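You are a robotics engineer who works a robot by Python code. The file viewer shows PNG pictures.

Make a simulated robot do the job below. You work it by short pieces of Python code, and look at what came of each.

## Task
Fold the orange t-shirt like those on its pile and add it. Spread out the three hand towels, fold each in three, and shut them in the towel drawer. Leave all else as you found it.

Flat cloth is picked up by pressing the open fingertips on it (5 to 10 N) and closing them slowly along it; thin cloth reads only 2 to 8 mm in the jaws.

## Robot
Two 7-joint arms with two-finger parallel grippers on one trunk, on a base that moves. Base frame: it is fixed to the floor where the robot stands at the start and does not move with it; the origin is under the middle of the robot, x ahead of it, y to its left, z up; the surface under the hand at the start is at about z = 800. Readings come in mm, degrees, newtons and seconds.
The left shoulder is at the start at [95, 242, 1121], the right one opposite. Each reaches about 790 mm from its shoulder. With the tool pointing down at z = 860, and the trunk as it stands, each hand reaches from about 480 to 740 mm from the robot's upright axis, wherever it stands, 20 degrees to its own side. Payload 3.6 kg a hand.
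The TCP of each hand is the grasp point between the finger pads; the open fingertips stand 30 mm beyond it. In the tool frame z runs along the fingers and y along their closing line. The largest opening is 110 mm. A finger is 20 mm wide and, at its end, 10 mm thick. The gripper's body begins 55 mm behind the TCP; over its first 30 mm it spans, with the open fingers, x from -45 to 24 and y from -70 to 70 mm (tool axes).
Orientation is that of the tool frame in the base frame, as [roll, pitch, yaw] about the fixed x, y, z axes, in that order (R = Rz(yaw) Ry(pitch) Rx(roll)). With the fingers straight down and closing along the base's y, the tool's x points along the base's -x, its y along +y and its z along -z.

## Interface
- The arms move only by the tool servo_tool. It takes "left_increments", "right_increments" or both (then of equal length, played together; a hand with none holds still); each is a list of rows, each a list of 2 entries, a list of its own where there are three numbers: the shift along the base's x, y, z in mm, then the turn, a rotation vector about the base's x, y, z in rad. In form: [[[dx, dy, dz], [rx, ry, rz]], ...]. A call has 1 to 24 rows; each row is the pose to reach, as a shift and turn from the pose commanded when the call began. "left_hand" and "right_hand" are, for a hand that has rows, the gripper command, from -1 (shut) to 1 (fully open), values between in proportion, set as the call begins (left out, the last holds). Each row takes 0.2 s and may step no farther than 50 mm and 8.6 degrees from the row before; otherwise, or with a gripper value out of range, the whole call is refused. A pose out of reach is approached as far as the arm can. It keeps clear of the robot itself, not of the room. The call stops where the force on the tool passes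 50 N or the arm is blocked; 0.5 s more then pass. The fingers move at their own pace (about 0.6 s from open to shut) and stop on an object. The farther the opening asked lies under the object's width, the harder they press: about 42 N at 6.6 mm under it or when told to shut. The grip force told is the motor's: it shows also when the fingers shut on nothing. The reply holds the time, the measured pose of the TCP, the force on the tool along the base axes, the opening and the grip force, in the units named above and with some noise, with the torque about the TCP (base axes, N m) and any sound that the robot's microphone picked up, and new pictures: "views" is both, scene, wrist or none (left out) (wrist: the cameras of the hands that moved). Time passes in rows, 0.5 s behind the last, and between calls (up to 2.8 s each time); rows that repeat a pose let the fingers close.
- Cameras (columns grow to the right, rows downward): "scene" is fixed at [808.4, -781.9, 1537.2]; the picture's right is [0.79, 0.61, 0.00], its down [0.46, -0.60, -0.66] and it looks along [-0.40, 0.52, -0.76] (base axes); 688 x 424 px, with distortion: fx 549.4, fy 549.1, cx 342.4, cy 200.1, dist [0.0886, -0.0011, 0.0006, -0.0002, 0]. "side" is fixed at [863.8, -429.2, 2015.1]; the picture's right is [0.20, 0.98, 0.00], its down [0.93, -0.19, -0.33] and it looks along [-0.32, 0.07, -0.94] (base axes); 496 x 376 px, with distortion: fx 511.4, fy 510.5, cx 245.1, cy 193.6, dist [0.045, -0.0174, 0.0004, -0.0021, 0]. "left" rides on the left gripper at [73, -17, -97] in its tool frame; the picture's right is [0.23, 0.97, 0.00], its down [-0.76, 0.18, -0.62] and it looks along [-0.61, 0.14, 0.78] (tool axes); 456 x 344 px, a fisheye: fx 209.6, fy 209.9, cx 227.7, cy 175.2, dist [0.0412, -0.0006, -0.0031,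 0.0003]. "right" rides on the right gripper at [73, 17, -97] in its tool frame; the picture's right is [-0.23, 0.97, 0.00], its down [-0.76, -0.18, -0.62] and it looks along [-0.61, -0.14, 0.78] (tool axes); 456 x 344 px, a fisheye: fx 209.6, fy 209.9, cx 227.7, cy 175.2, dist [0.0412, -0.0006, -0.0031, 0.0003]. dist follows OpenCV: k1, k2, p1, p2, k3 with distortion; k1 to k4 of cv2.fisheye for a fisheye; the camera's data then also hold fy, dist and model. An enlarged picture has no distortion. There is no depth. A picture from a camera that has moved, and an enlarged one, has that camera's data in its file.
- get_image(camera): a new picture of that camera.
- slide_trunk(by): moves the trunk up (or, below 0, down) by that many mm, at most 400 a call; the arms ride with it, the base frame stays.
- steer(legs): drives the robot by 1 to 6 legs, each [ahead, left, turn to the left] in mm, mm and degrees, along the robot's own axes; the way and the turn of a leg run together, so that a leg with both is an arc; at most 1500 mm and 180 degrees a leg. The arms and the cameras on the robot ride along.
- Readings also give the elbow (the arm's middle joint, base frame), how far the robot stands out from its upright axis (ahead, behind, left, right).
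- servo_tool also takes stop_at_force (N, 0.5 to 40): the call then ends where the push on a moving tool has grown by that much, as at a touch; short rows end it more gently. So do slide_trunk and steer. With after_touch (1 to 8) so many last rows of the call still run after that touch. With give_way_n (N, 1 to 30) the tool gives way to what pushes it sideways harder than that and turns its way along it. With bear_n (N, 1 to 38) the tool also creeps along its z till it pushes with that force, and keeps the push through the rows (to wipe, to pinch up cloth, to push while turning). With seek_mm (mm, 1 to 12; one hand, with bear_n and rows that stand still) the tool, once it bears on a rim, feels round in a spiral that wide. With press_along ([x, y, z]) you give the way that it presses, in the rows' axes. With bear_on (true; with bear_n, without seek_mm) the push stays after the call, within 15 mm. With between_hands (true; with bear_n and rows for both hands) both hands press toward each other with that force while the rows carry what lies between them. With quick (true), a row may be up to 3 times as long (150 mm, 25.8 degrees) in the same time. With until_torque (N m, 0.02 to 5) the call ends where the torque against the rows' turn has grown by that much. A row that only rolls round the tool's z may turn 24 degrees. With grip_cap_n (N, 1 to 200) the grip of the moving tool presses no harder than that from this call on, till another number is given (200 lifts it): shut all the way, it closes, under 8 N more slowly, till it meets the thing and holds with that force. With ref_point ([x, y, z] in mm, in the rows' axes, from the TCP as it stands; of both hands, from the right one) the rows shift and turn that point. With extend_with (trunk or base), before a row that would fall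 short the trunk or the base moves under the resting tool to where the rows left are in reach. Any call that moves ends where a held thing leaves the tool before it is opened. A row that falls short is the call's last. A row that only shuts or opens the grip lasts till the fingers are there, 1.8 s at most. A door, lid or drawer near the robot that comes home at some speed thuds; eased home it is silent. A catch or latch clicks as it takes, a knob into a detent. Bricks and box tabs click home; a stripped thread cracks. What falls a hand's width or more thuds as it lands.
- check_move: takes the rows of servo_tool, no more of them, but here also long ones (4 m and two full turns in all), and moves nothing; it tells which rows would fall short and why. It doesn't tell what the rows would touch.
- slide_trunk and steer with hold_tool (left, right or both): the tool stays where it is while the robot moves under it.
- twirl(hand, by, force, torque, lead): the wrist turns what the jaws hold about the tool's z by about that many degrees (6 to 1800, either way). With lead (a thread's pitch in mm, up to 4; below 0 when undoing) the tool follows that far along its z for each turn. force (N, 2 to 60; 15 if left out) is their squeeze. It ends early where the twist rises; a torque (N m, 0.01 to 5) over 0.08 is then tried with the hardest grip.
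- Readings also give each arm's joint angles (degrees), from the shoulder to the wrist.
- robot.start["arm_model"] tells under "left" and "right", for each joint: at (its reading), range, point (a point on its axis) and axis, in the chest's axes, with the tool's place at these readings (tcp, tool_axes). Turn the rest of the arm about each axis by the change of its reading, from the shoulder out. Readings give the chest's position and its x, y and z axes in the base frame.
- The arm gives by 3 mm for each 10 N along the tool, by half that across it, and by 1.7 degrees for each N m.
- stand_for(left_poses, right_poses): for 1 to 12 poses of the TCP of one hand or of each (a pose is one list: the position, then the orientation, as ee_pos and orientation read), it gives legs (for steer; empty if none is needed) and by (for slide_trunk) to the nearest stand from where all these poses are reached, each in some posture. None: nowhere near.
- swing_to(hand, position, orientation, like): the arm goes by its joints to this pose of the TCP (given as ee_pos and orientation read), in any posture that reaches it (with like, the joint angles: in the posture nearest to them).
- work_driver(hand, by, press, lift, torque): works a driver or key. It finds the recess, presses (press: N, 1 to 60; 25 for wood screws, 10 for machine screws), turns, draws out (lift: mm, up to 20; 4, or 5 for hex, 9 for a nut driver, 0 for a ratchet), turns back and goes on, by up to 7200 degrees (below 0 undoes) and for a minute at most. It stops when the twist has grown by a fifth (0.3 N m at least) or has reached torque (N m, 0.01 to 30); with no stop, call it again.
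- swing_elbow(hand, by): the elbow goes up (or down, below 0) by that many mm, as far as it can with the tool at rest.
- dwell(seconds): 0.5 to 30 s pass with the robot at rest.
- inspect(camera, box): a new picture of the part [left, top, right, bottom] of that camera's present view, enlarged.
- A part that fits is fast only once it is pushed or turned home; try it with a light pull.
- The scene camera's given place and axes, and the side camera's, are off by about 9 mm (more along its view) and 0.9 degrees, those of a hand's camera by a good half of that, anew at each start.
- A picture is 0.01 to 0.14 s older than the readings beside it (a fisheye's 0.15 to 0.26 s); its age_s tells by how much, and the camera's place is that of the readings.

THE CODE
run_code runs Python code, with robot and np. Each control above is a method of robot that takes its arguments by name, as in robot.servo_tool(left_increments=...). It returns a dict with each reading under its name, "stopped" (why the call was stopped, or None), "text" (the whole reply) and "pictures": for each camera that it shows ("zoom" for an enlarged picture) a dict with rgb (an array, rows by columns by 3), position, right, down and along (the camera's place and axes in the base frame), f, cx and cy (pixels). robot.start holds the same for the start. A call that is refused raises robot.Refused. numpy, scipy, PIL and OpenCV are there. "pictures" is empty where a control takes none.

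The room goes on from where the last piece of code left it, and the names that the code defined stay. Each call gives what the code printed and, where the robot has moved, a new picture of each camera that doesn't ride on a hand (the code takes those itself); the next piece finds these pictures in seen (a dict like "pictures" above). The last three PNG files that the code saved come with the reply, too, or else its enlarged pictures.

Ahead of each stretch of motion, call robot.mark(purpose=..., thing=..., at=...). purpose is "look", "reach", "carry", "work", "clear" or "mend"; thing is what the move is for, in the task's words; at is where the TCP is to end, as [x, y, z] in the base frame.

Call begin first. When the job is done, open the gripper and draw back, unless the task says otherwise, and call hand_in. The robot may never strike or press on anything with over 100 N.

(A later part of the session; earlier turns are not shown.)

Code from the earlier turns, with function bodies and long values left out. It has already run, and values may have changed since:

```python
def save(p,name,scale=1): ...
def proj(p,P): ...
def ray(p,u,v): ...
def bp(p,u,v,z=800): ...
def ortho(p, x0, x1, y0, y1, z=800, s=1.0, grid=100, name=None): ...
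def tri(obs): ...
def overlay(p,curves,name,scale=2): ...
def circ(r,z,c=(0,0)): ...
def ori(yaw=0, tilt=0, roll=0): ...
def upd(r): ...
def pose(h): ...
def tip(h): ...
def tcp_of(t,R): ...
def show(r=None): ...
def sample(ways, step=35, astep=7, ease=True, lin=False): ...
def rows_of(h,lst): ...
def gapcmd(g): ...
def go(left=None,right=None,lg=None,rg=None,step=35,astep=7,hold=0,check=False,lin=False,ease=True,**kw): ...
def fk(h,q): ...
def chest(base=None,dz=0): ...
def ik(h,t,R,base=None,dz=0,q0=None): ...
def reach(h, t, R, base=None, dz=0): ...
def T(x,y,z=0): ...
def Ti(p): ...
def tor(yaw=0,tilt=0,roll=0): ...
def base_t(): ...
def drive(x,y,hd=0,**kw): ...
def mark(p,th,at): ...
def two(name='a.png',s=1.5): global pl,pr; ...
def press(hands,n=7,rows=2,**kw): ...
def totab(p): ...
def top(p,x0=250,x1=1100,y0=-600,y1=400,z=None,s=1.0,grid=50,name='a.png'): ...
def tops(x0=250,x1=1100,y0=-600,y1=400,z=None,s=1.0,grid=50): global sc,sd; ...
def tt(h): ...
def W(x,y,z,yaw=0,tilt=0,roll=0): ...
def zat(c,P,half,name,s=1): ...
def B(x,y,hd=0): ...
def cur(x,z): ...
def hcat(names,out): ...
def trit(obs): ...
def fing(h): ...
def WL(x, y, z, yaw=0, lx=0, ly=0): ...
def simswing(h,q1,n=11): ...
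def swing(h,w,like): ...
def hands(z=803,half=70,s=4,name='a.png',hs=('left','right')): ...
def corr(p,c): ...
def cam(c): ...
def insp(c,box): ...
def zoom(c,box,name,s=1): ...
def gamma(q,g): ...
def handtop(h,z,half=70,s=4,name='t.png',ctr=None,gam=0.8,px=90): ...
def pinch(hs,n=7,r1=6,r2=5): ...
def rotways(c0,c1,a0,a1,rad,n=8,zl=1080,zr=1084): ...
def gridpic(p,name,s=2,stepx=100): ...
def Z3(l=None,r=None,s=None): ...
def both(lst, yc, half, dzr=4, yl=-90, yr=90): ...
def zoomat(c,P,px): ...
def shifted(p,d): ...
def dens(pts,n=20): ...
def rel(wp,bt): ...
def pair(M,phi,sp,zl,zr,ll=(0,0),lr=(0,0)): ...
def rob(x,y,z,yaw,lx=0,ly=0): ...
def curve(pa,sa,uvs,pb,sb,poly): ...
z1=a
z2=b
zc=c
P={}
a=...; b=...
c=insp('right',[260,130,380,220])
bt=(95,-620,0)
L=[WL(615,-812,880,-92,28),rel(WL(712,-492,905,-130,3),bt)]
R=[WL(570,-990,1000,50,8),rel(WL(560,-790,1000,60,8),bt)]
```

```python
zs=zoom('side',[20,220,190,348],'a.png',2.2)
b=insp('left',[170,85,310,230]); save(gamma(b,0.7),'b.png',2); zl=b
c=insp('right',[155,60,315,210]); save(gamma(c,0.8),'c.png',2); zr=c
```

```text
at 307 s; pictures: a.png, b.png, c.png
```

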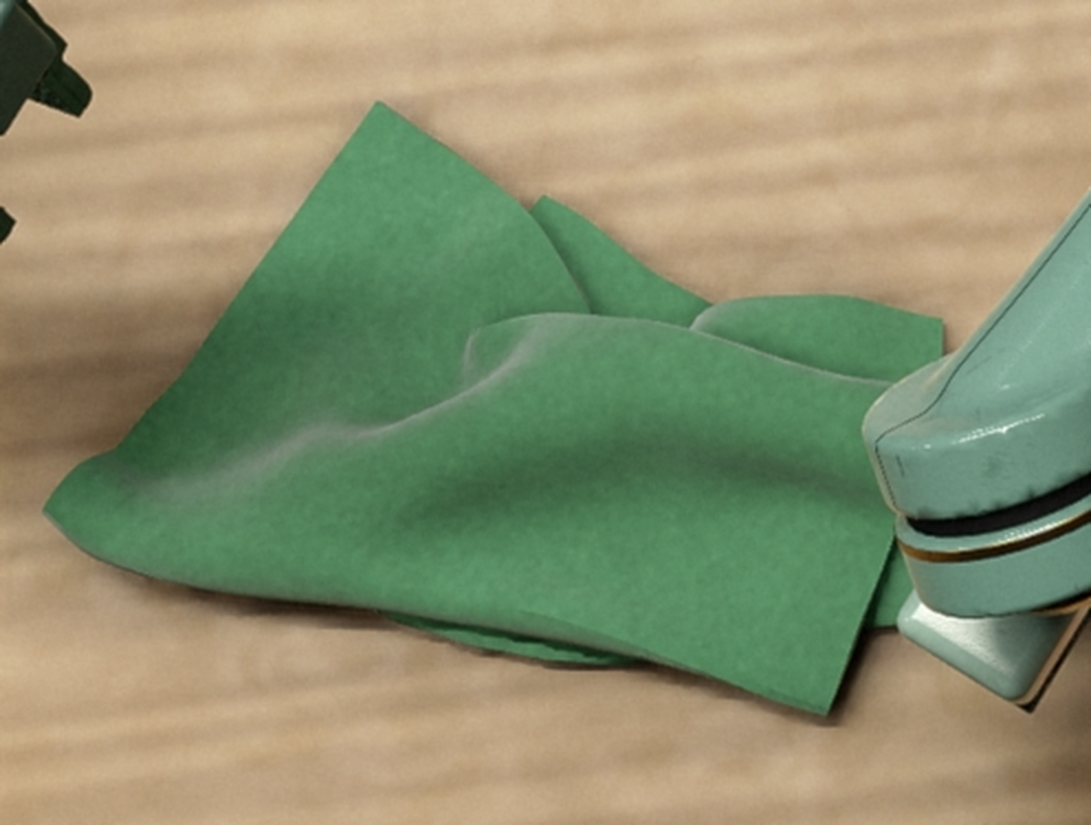

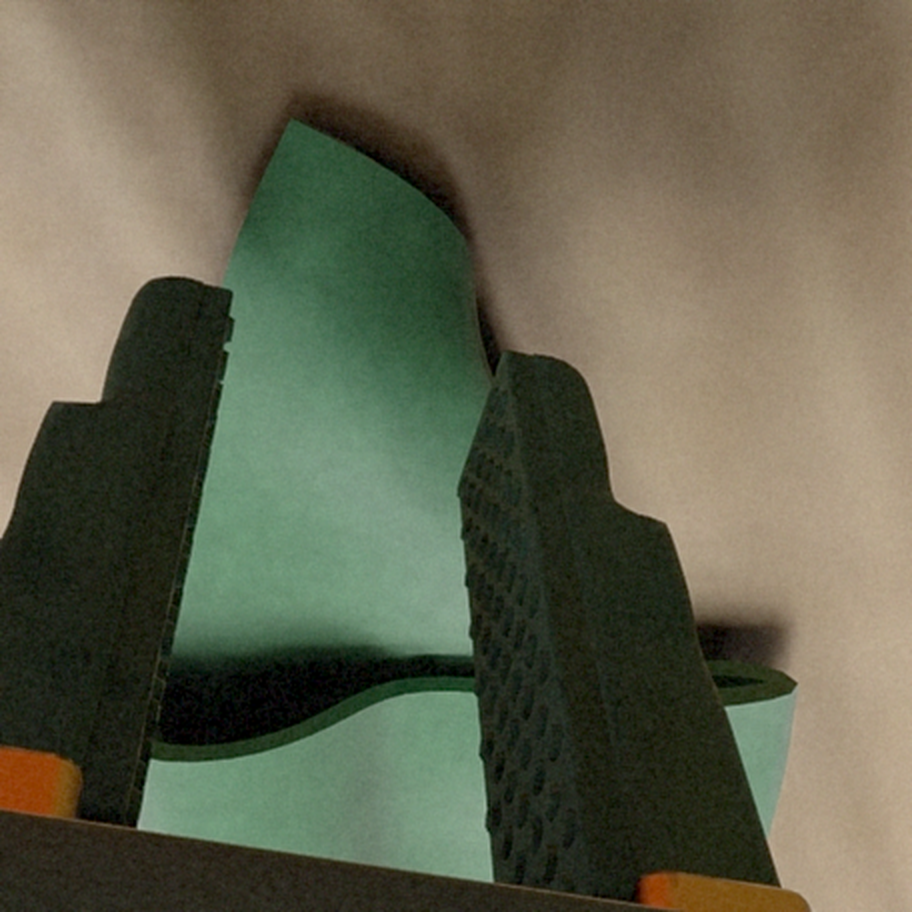

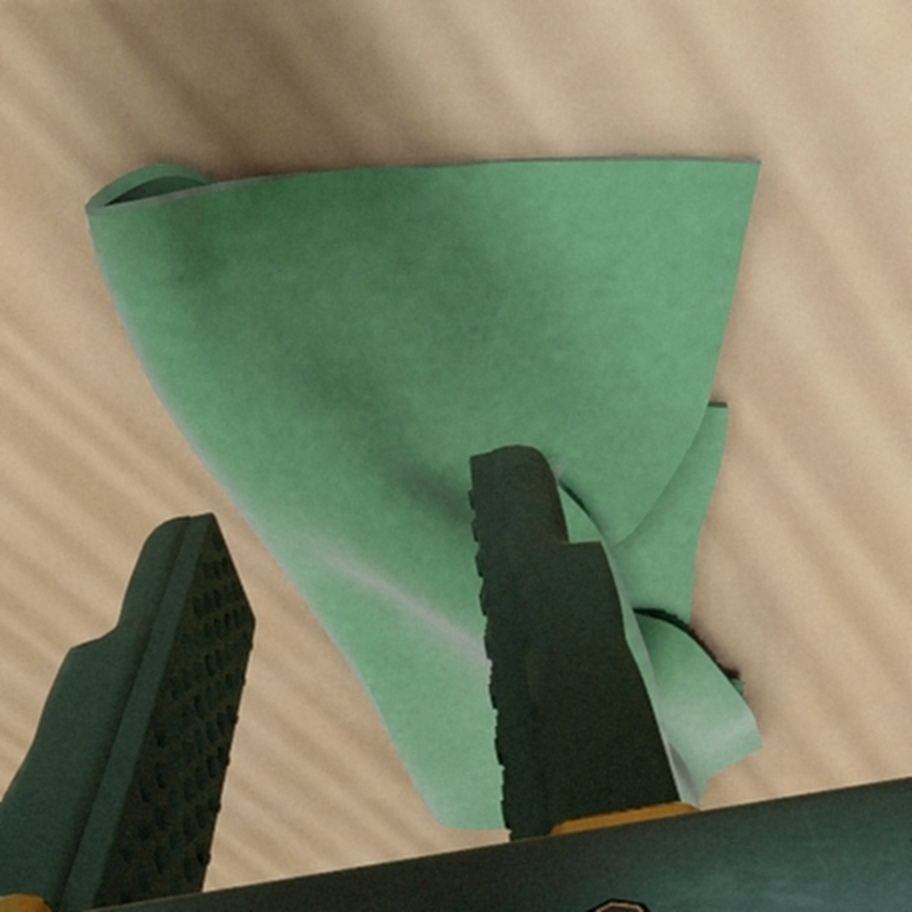

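```python
Fa=Ti(bp(zr,760/2,160/2,803)); e1=Ti(bp(zr,725/2,330/2,804)); print(Fa,e1,np.degrees(np.arctan2(*(e1-Fa)[1::-1])))
def u_(a): return np.array([np.cos(np.radians(a)),np.sin(np.radians(a))])
aa=np.degrees(np.arctan2(*(e1-Fa)[1::-1]))
gR=Fa[:2]+22*u_(aa)+17*u_(aa-90); print(gR)
mark('reach','green hand towel, two corners',T(623,-549,838))
r=go(left=[WL(670,-510,858,-116,0),WL(623,-549,840,-103,0)],right=[WL(545,-745,905,aa,3),WL(gR[0],gR[1],838,aa,0)],lg=24,rg=36)
show(); hands(803); two('b.png')
```

```text
[ 503.29814162 -732.61884471  803.        ] [ 536.08749649 -697.55913789  804.        ] 46.91650500971316
[ 530.74164091 -728.16302303]
t 309.1 stopped None base [66.7, -624.4, -2.5] chest [144.2, -632.6, 1123.3]
  left tip [ 599.7 -574.7  839.3] ori [179.6, -0.1, 74.8] F [-0.4, -0.5, 0.3] gap 23.7 0.0 q [89, 22, -82, 90, 114, -113, 1] elb [470, -315, 1054]
  right tip [ 499.  -749.8  838.1] ori [-180.0, 0.0, -135.6] F [-0.7, -0.3, 0.3] gap 35.4 0.0 q [96, 32, -94, 115, 114, -103, 69] elb [424, -1028, 1086]
at 309 s; pictures: scene, side, a.png, b.png
```

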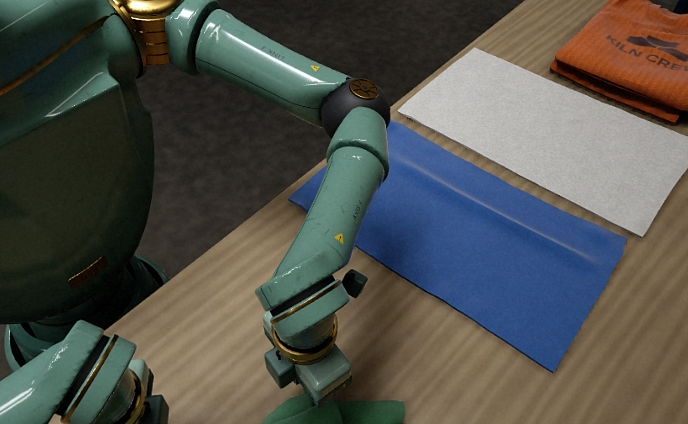

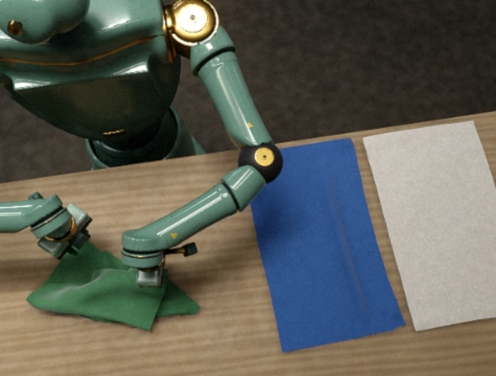

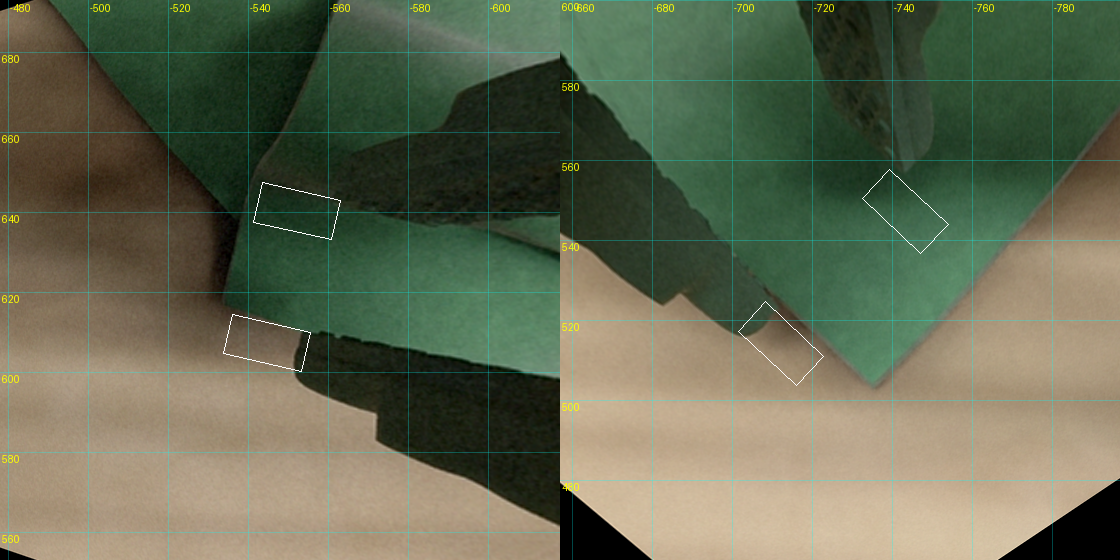

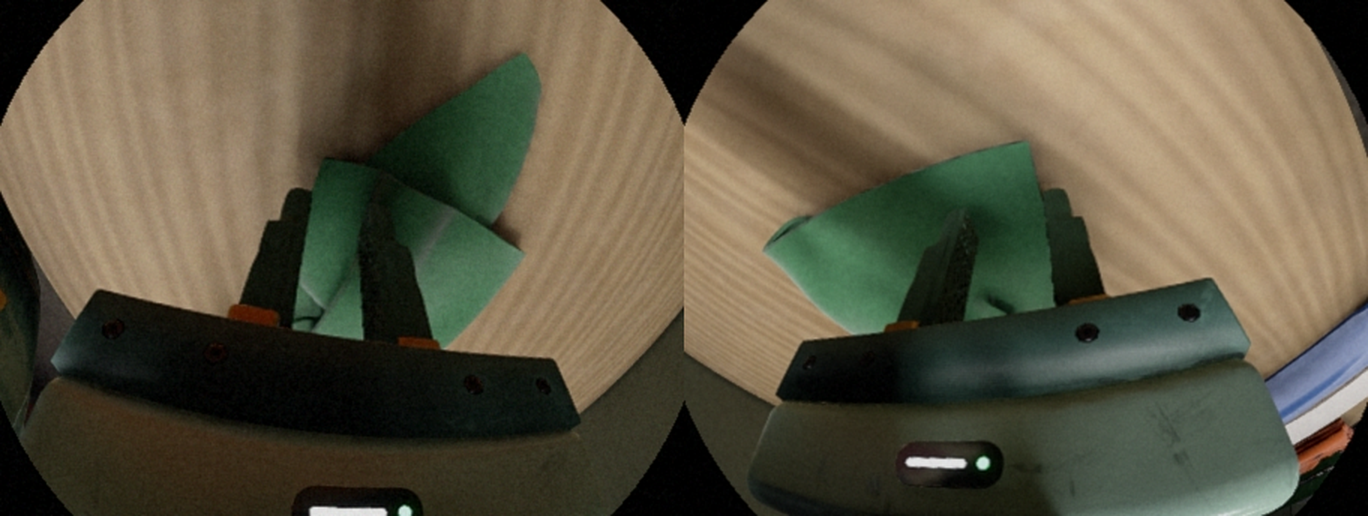

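```python
b=insp('left',[200,90,310,170]); save(gamma(b,0.5),'a.png',2.2)
c=insp('scene',[270,380,350,424]); save(gamma(c,0.5),'b.png',1.5)
```

```text
at 309 s; pictures: a.png, b.png
```

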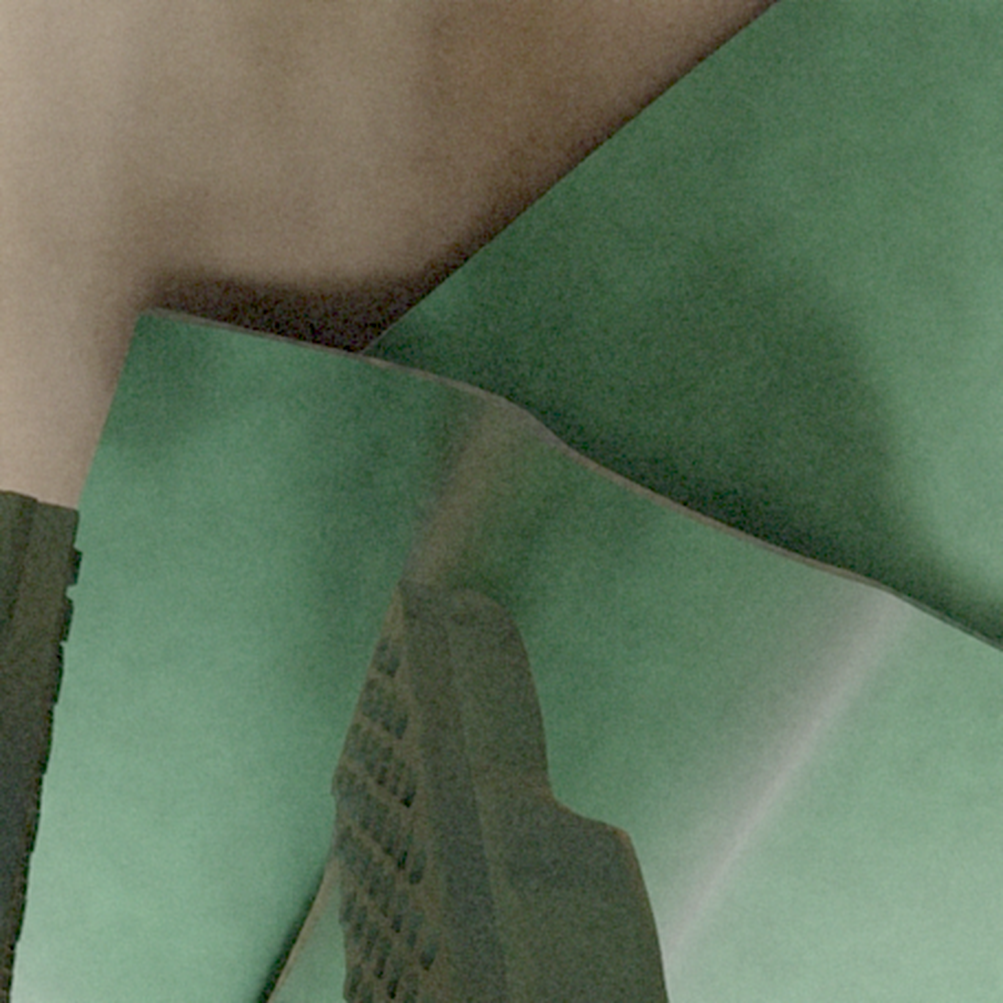

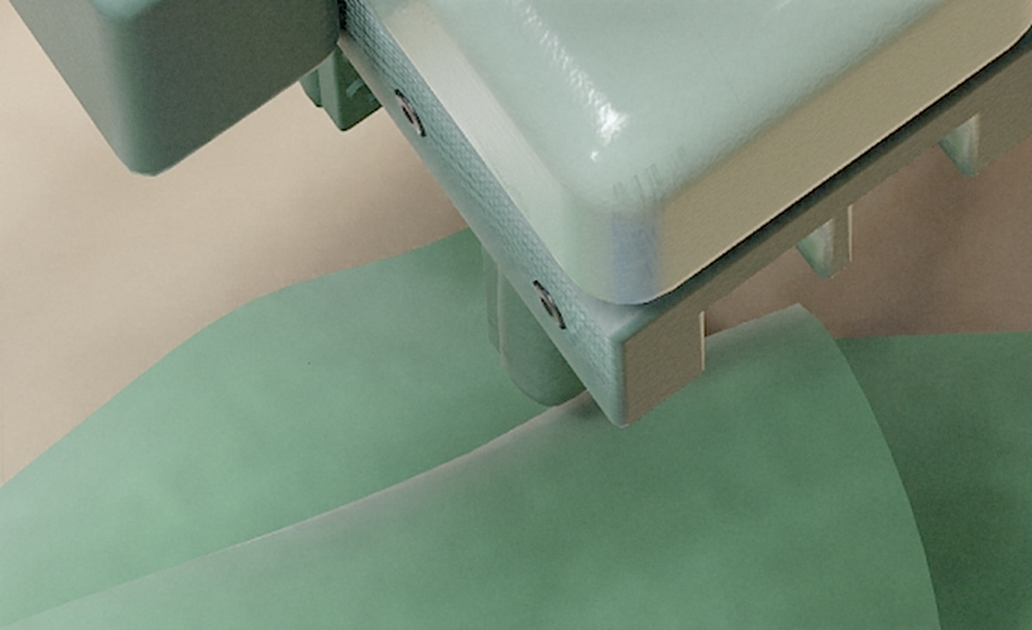

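```python
mark('reach','green hand towel, two corners',T(624,-553,800))
r=go(left=[WL(620,-552,820,-103,0),WL(624,-553,810,-103,0)],right=[WL(530,-729,824,aa,0),WL(530,-729,813,aa,0)],lg=27,rg=36)
r=pinch(['left','right'])
show()
a=insp('left',[150,80,310,200]); b=insp('right',[150,80,310,200]); save(gamma(a,0.55),'a.png',1.5); save(gamma(b,0.55),'b.png',1.5)
```

```text
pressed [('left', array([ 624.3, -553. ,  805.9]), [-0.3, 0.8, 5.0]), ('right', array([ 529.7, -728.9,  805.4]), [-1.5, -1.4, 7.2])]
gap [('left', 0.0, 3.0), ('right', 3.9, 39.5)]
t 317.5 stopped None base [66.7, -624.5, -2.5] chest [143.4, -632.2, 1123.0]
  left tip [ 599.7 -579.3  802. ] ori [-180.0, 0.3, 74.3] F [-1.3, -0.1, 6.7] gap 0.0 3.0 q [84, 20, -82, 87, 109, -109, -3] elb [465, -322, 1030]
  right tip [ 498.2 -751.1  805.7] ori [-179.9, 0.1, -135.4] F [0.8, -0.2, 6.5] gap 3.9 39.5 q [91, 32, -95, 114, 108, -101, 67] elb [421, -1028, 1064]
at 317 s; pictures: scene, side, a.png, b.png
```

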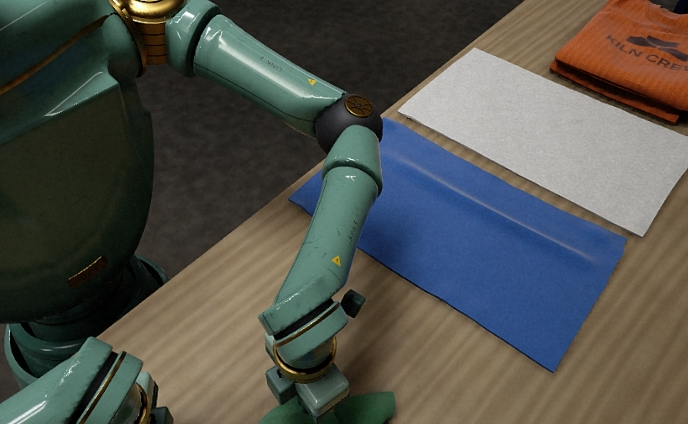

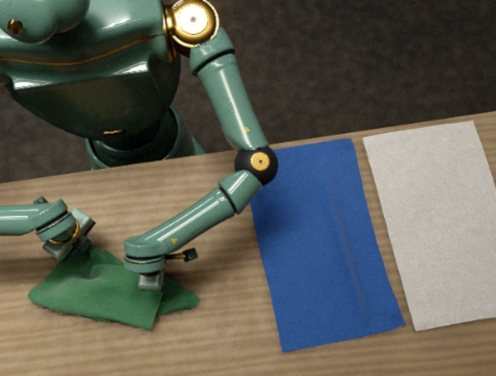

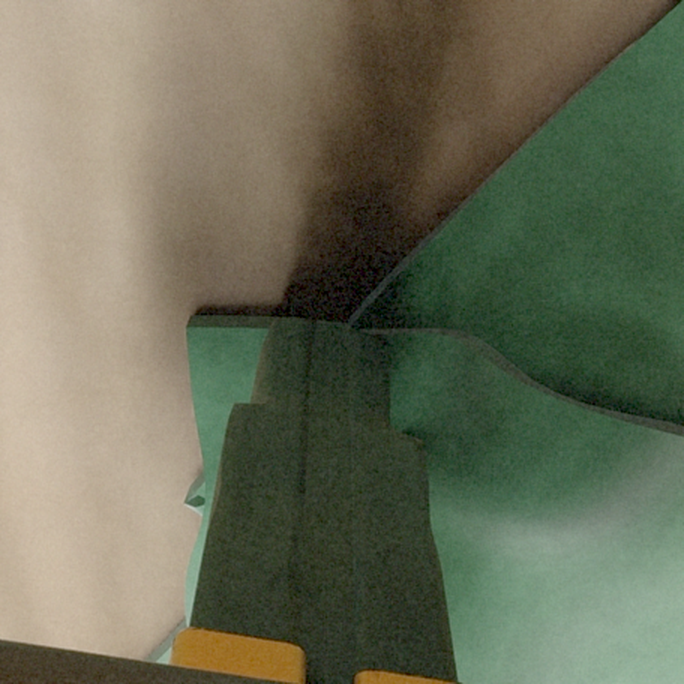

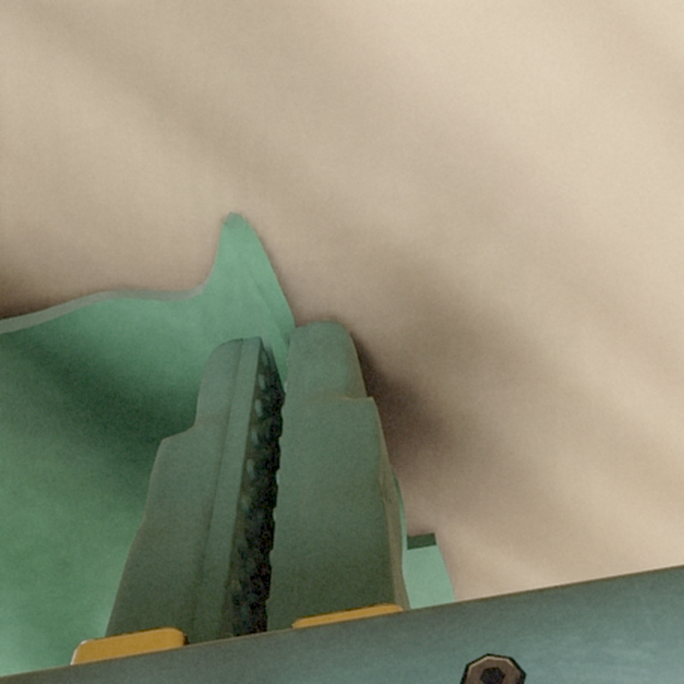

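```python
top(gamma(a,0.6),570,690,-620,-500,802,6,10,'a.png')
zs=zoom('side',[60,225,200,331],'b.png',2)
c=insp('scene',[250,370,400,424]); save(gamma(c,0.5),'c.png',1.5)
print(tt('left'))
```

```text
[ 623.87091401 -553.08784784  802.00041123]
at 317 s; pictures: a.png, b.png, c.png
```

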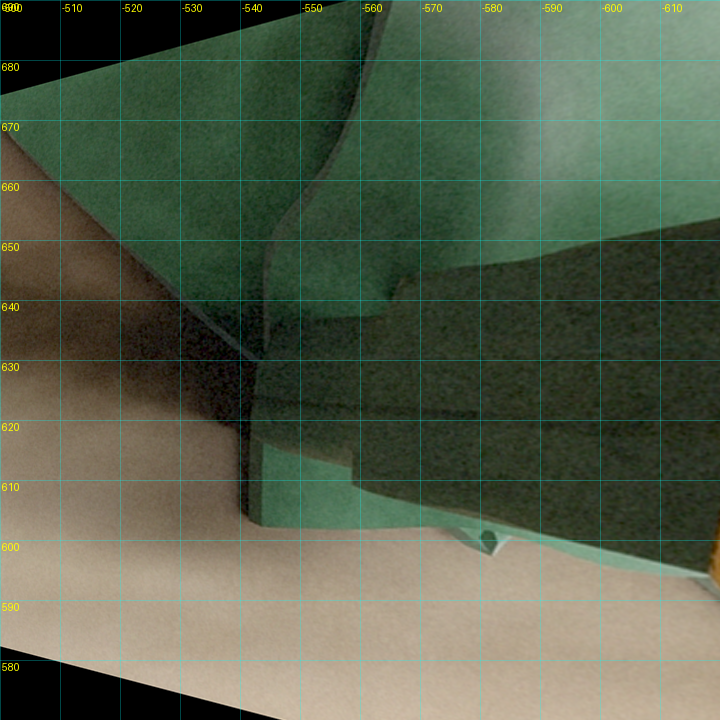

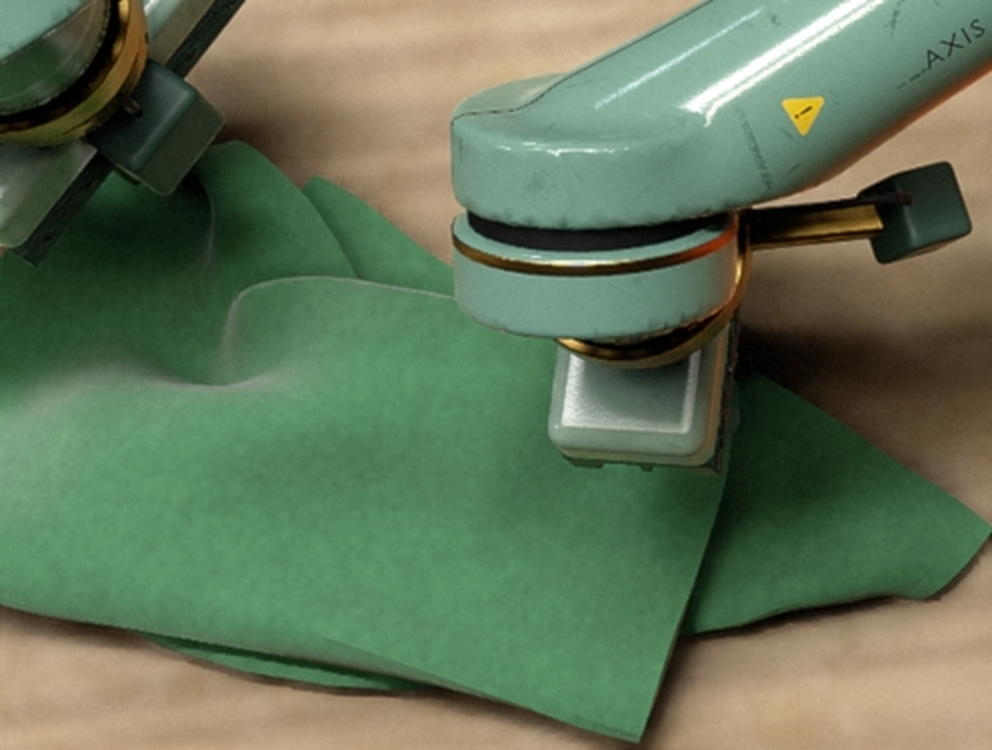

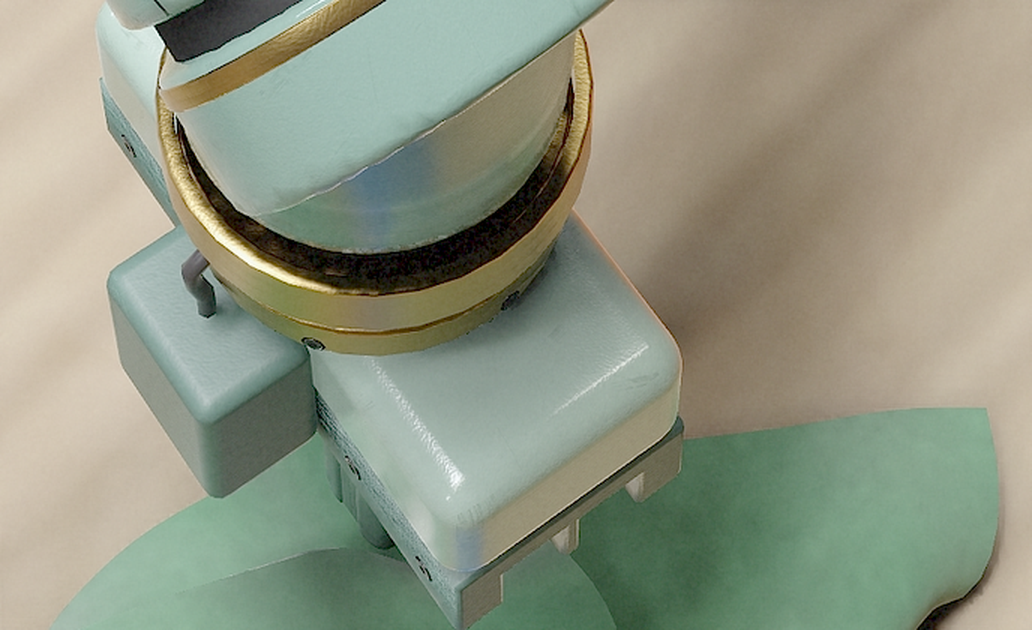

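```python
mark('mend','green hand towel, corner slid clear of the lower layer',T(568,-535,802))
go(left=[WL(620,-552,812,-98,0),WL(606,-549,812,-92,0),WL(605,-549,803,-90,0)],lin=True)
r=go(left=[WL(605,-549,802,-90,0),WL(568,-535,802,-90,0)],step=10,bear_n=3,lin=True)
show()
t=tt('left')
r=go(left=[WL(t[0],t[1],815,-90,0),WL(t[0]+8,t[1]-8,832,-92,0)],lin=True,lg=36)
show(); hands(803,hs=('left',)); zs=zoom('side',[60,215,210,331],'b.png',2)
```

```text
t 319.9 stopped None base [66.7, -624.4, -2.5] chest [143.7, -632.3, 1123.0]
  left tip [ 544.2 -559.2  800.3] ori [-179.8, -0.1, 87.6] F [1.1, -1.2, 3.4] gap 0.0 2.8 q [85, 28, -87, 103, 109, -108, 20] elb [456, -285, 1036]
  right tip [ 498.2 -751.1  805.7] ori [180.0, 0.1, -135.4] F [-0.1, -0.2, 7.1] gap 3.9 38.9 q [91, 32, -95, 114, 108, -101, 67] elb [421, -1028, 1064]
t 320.8 stopped None base [66.6, -624.4, -2.5] chest [143.8, -632.3, 1122.9]
  left tip [ 551.2 -567.   831.3] ori [179.9, -0.3, 85.8] F [-0.7, -0.4, -0.2] gap 36.1 0.1 q [90, 26, -87, 102, 114, -110, 20] elb [464, -292, 1056]
  right tip [ 498.2 -751.1  805.7] ori [180.0, 0.1, -135.4] F [-0.3, -1.0, 7.2] gap 3.9 39.4 q [91, 32, -95, 114, 108, -101, 67] elb [421, -1028, 1064]
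at 321 s; pictures: scene, side, a.png, b.png
```

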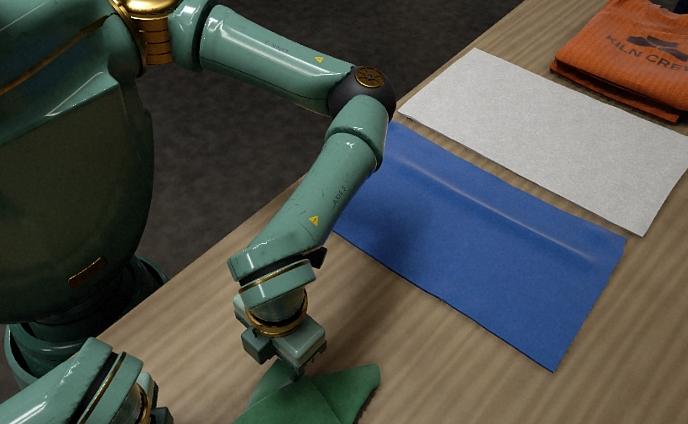

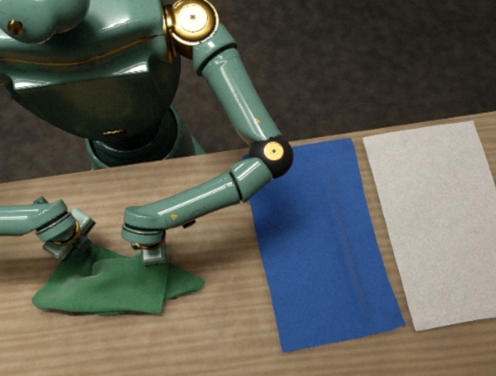

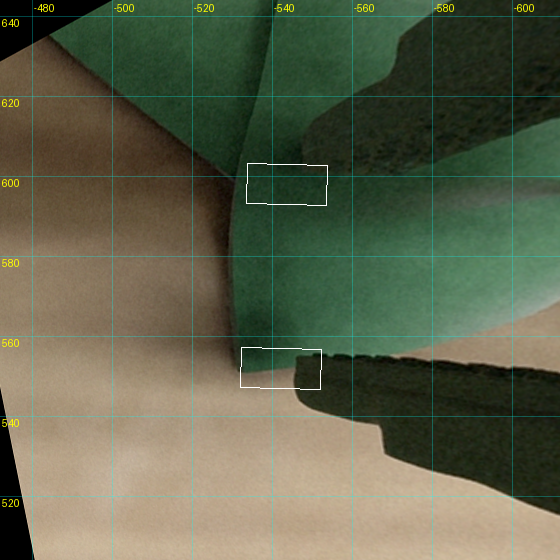

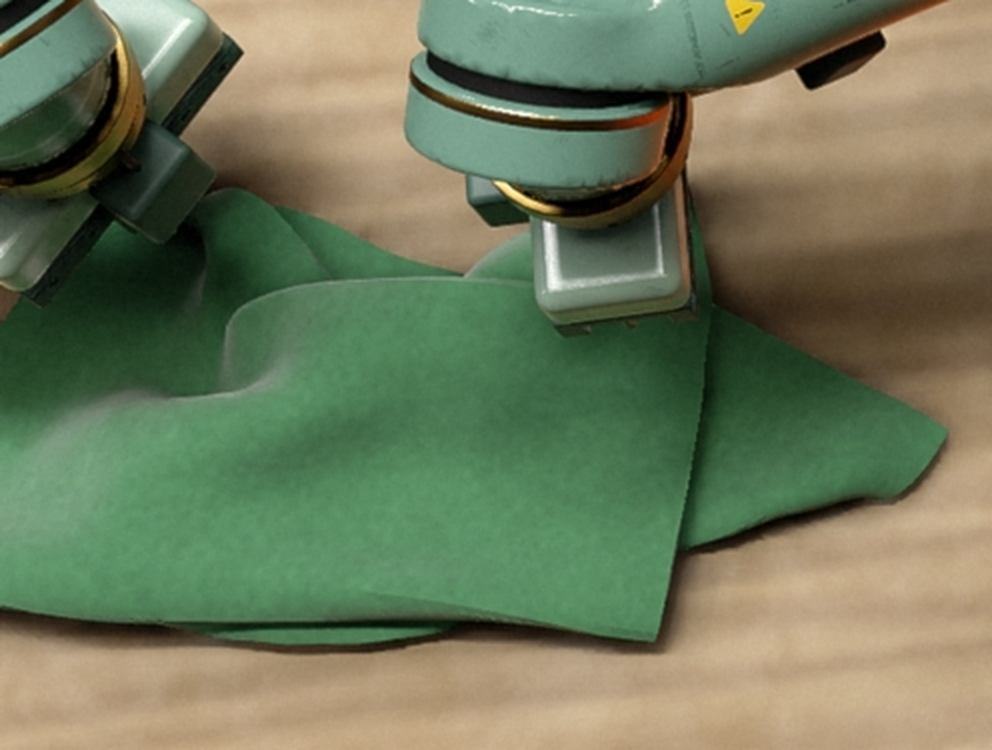

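```python
mark('reach','green hand towel, corner',T(566,-547,799))
r=go(left=[WL(566,-547,808,-85,4)],lg=28)
r=pinch(['left'])
show()
a=insp('left',[150,80,310,200]); save(gamma(a,0.55),'a.png',1.5)
```

```text
pressed [('left', array([ 566.6, -547.5,  801.1]), [-0.1, -0.1, 6.0])]
gap [('left', 0.5, 2.0)]
t 329.3 stopped None base [66.7, -624.4, -2.5] chest [143.7, -632.3, 1123.0]
  left tip [ 542.7 -570.9  801.3] ori [175.6, 0.6, 92.3] F [1.9, -0.6, 6.0] gap 0.5 2.0 q [86, 27, -89, 106, 103, -106, 28] elb [458, -288, 1037]
  right tip [ 498.3 -751.2  805.7] ori [-179.9, 0.1, -135.4] F [0.2, -0.8, 7.3] gap 3.9 39.1 q [91, 32, -95, 114, 108, -101, 67] elb [421, -1028, 1064]
at 329 s; pictures: scene, side, a.png
```

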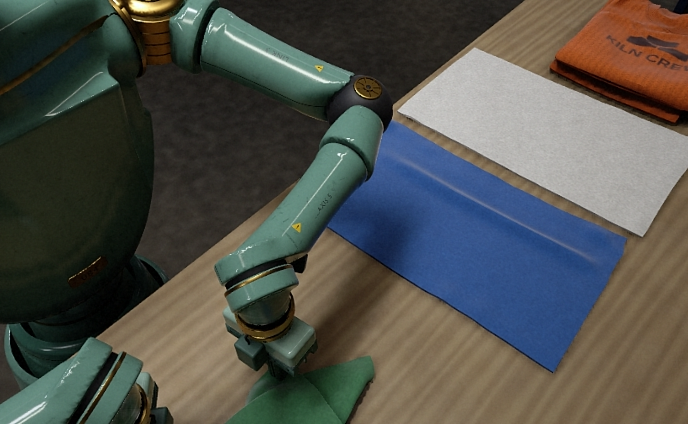

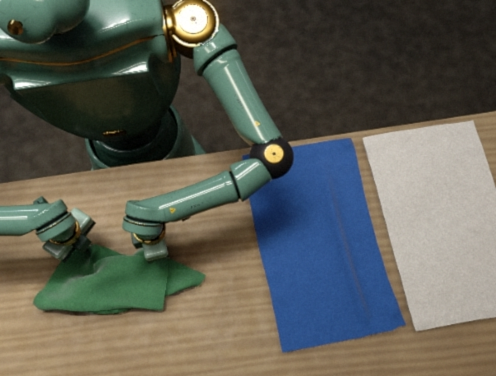

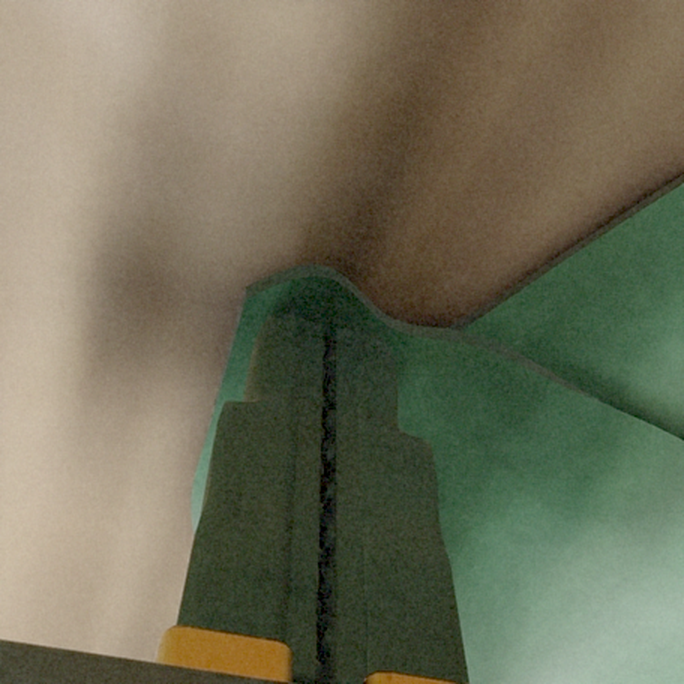

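```python
mark('mend','green hand towel, corner',T(568,-547,828))
r=go(left=[WL(566,-547,815,-85,2),WL(566,-547,828,-85,0)],lg=38,lin=True)
show(); hands(802,half=60,s=6,hs=('left',)); a=insp('left',[150,80,310,200]); save(gamma(a,0.55),'b.png',2)
c=insp('scene',[220,345,390,424]); save(gamma(c,0.5),'c.png',1.5)
```

```text
t 330.1 stopped None base [66.6, -624.4, -2.5] chest [144.0, -632.1, 1123.1]
  left tip [ 541.2 -571.   825.4] ori [-179.7, -0.2, 92.4] F [-0.5, -0.7, -0.7] gap 37.5 0.0 q [90, 26, -88, 104, 113, -108, 27] elb [464, -293, 1057]
  right tip [ 498.3 -751.2  805.7] ori [-179.9, 0.1, -135.4] F [-0.2, -0.5, 7.0] gap 3.9 39.5 q [91, 32, -95, 114, 108, -101, 67] elb [421, -1028, 1064]
at 330 s; pictures: scene, side, a.png, b.png, c.png
```

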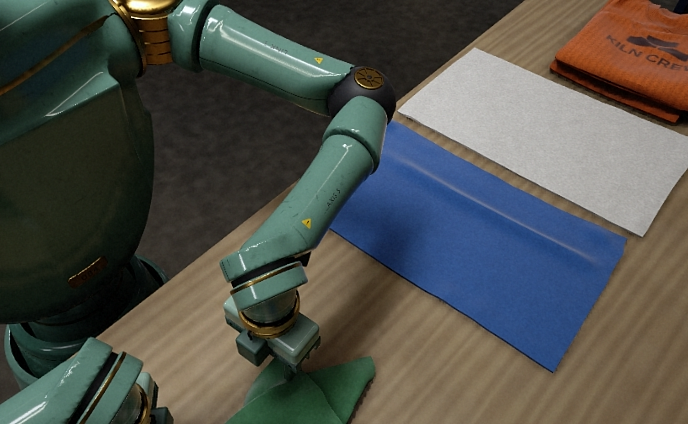

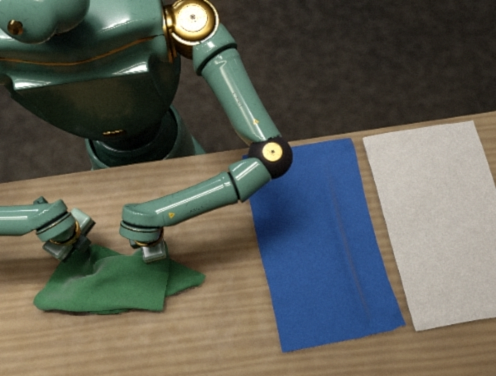

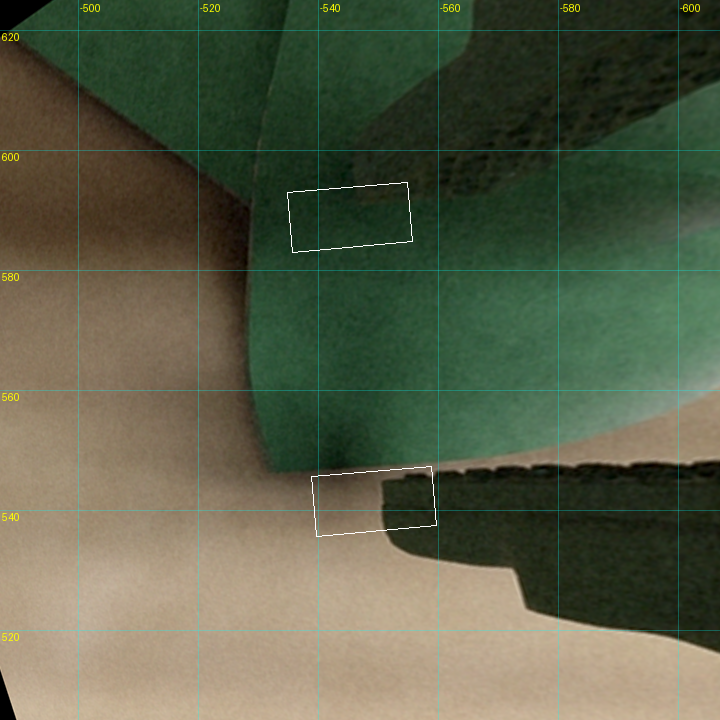

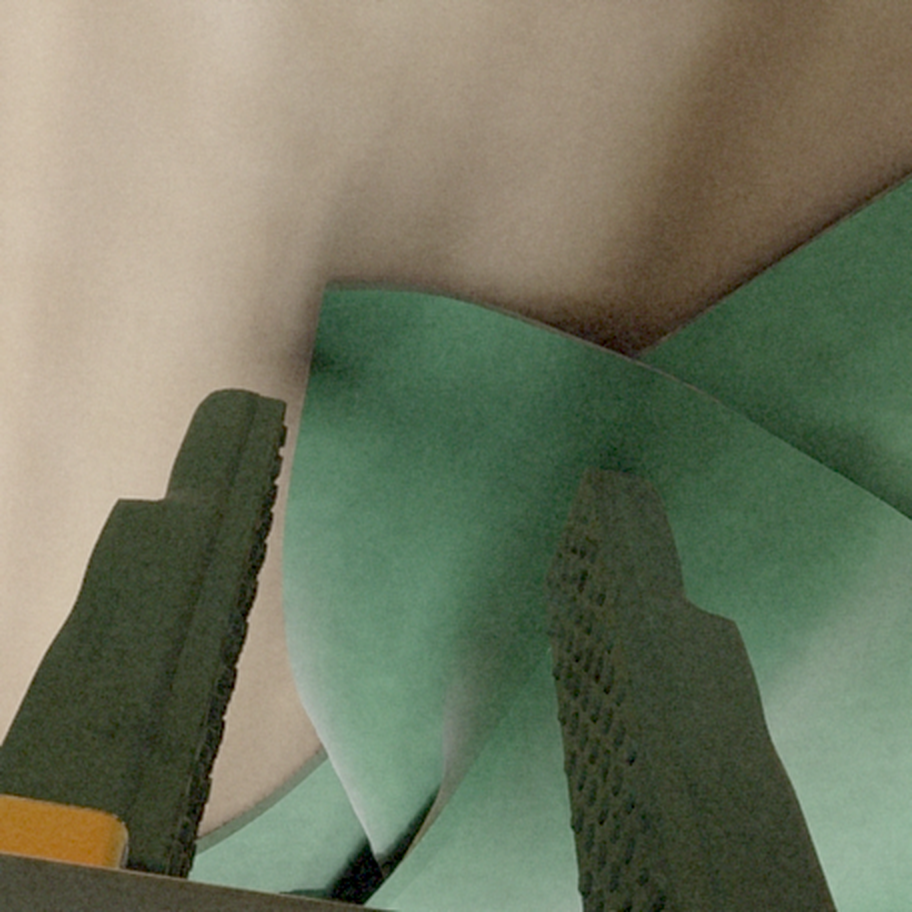

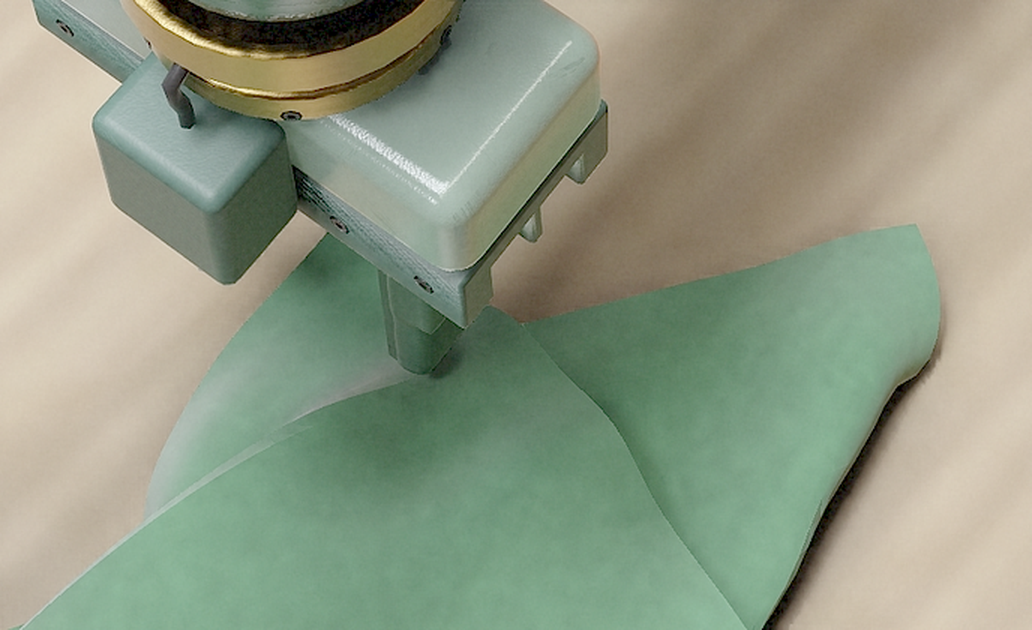

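```python
mark('mend','green hand towel, part the two layers',T(591,-528,801))
r=go(left=[WL(588,-530,818,-70,0),WL(591,-528.5,807,-67,0)],lg=53)
press(['left'],n=5)
t=tt('left'); print(t)
r=go(left=[WL(t[0],t[1],t[2]-1.5,-67,0)],lg=108,hold=5)
show()
r=go(left=[WL(t[0],t[1],820,-67,0),WL(565,-548,830,-80,0),WL(542,-562,828,-88,0)])
r=go(left=[WL(542,-562,828,-88,0)],lg=37,hold=1)
show(); hands(802,half=70,s=5,hs=('left',)); a=insp('left',[150,80,310,200]); save(gamma(a,0.55),'b.png',2)
```

```text
[ 591.03165557 -528.00349236  803.40022846]
t 333.4 stopped None base [66.7, -624.4, -2.5] chest [143.9, -632.1, 1123.2]
  left tip [ 568.2 -553.   802.5] ori [179.7, 0.0, 110.6] F [-1.0, -0.8, 0.9] gap 108.3 0.0 q [88, 27, -90, 98, 109, -104, 37] elb [460, -286, 1049]
  right tip [ 498.3 -751.2  805.7] ori [-179.9, 0.1, -135.4] F [-0.2, -0.7, 7.3] gap 3.9 39.3 q [91, 32, -95, 114, 108, -101, 67] elb [421, -1028, 1064]
t 335.5 stopped None base [66.7, -624.4, -2.5] chest [143.9, -632.1, 1123.2]
  left tip [ 517.3 -585.6  828.7] ori [-179.9, -0.2, 89.5] F [-0.2, -0.4, -0.3] gap 36.8 0.1 q [91, 24, -90, 108, 113, -108, 30] elb [468, -301, 1060]
  right tip [ 498.4 -751.2  805.7] ori [-179.9, 0.1, -135.4] F [-0.1, -0.5, 7.5] gap 3.9 39.0 q [91, 32, -95, 114, 108, -101, 67] elb [421, -1028, 1064]
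at 336 s; pictures: scene, side, a.png, b.png
```

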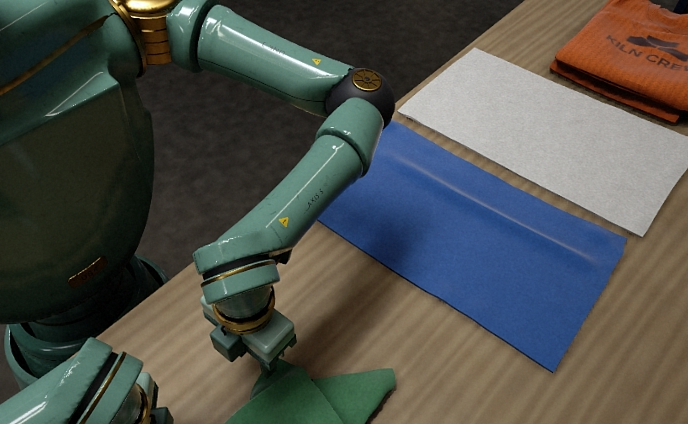

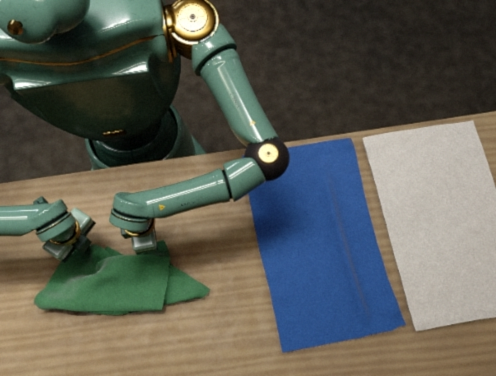

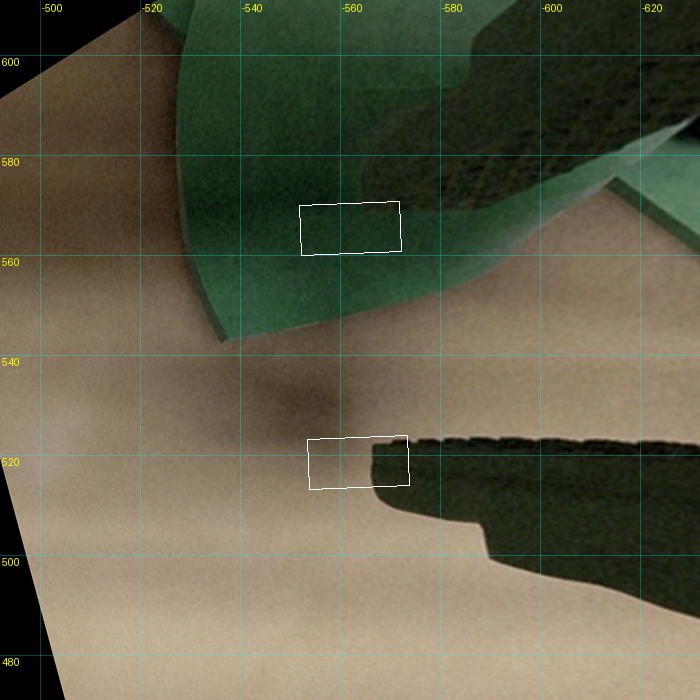

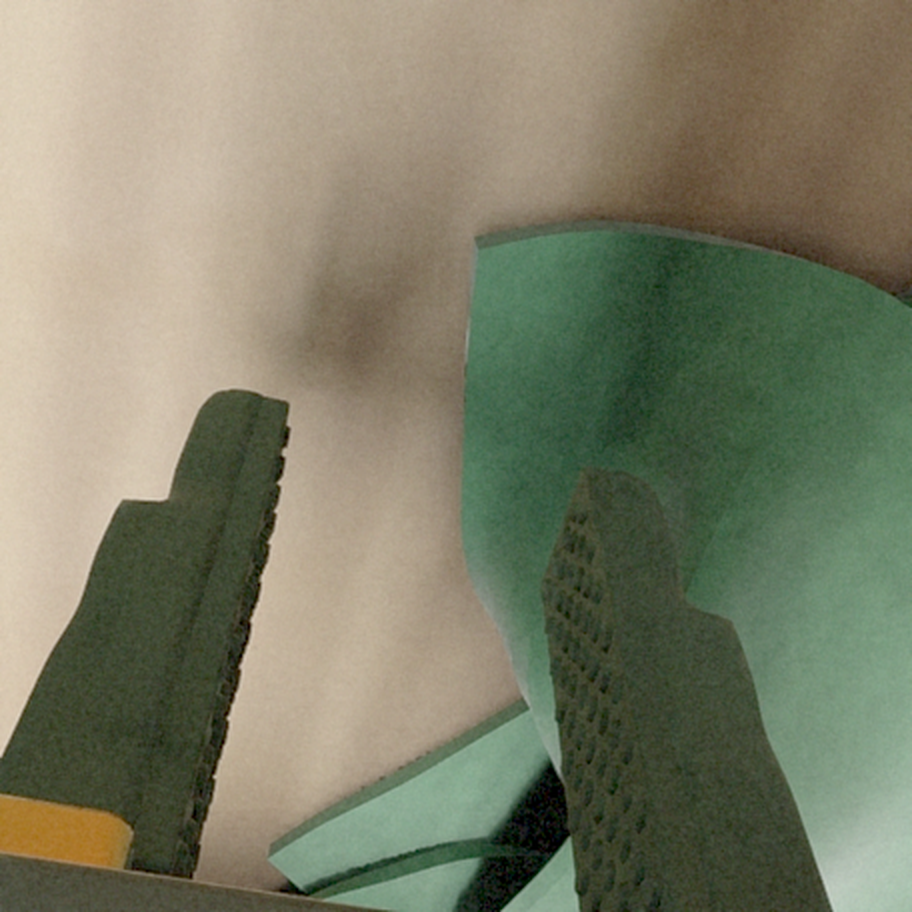

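```python
mark('reach','green hand towel, corner',T(562,-551,799))
r=go(left=[WL(561,-552,822,-86,0),WL(562,-551,808,-85,0)],lg=36)
r=pinch(['left'],n=8)
show()
a=insp('left',[150,80,310,200]); save(gamma(a,0.55),'a.png',2)
```

```text
pressed [('left', array([ 562.2, -551.2,  803.5]), [-1.5, -0.3, 6.6])]
gap [('left', 3.5, 41.9)]
t 339.3 stopped None base [66.7, -624.4, -2.5] chest [143.4, -632.1, 1123.3]
  left tip [ 539.3 -573.3  806.7] ori [179.8, 0.0, 92.7] F [0.9, 1.7, 9.3] gap 3.5 41.9 q [88, 26, -89, 103, 110, -106, 27] elb [462, -295, 1046]
  right tip [ 498.2 -751.2  805.7] ori [-179.9, 0.1, -135.4] F [0.3, -0.7, 7.1] gap 3.9 39.1 q [91, 32, -95, 114, 108, -101, 67] elb [421, -1028, 1064]
at 339 s; pictures: scene, side, a.png
```

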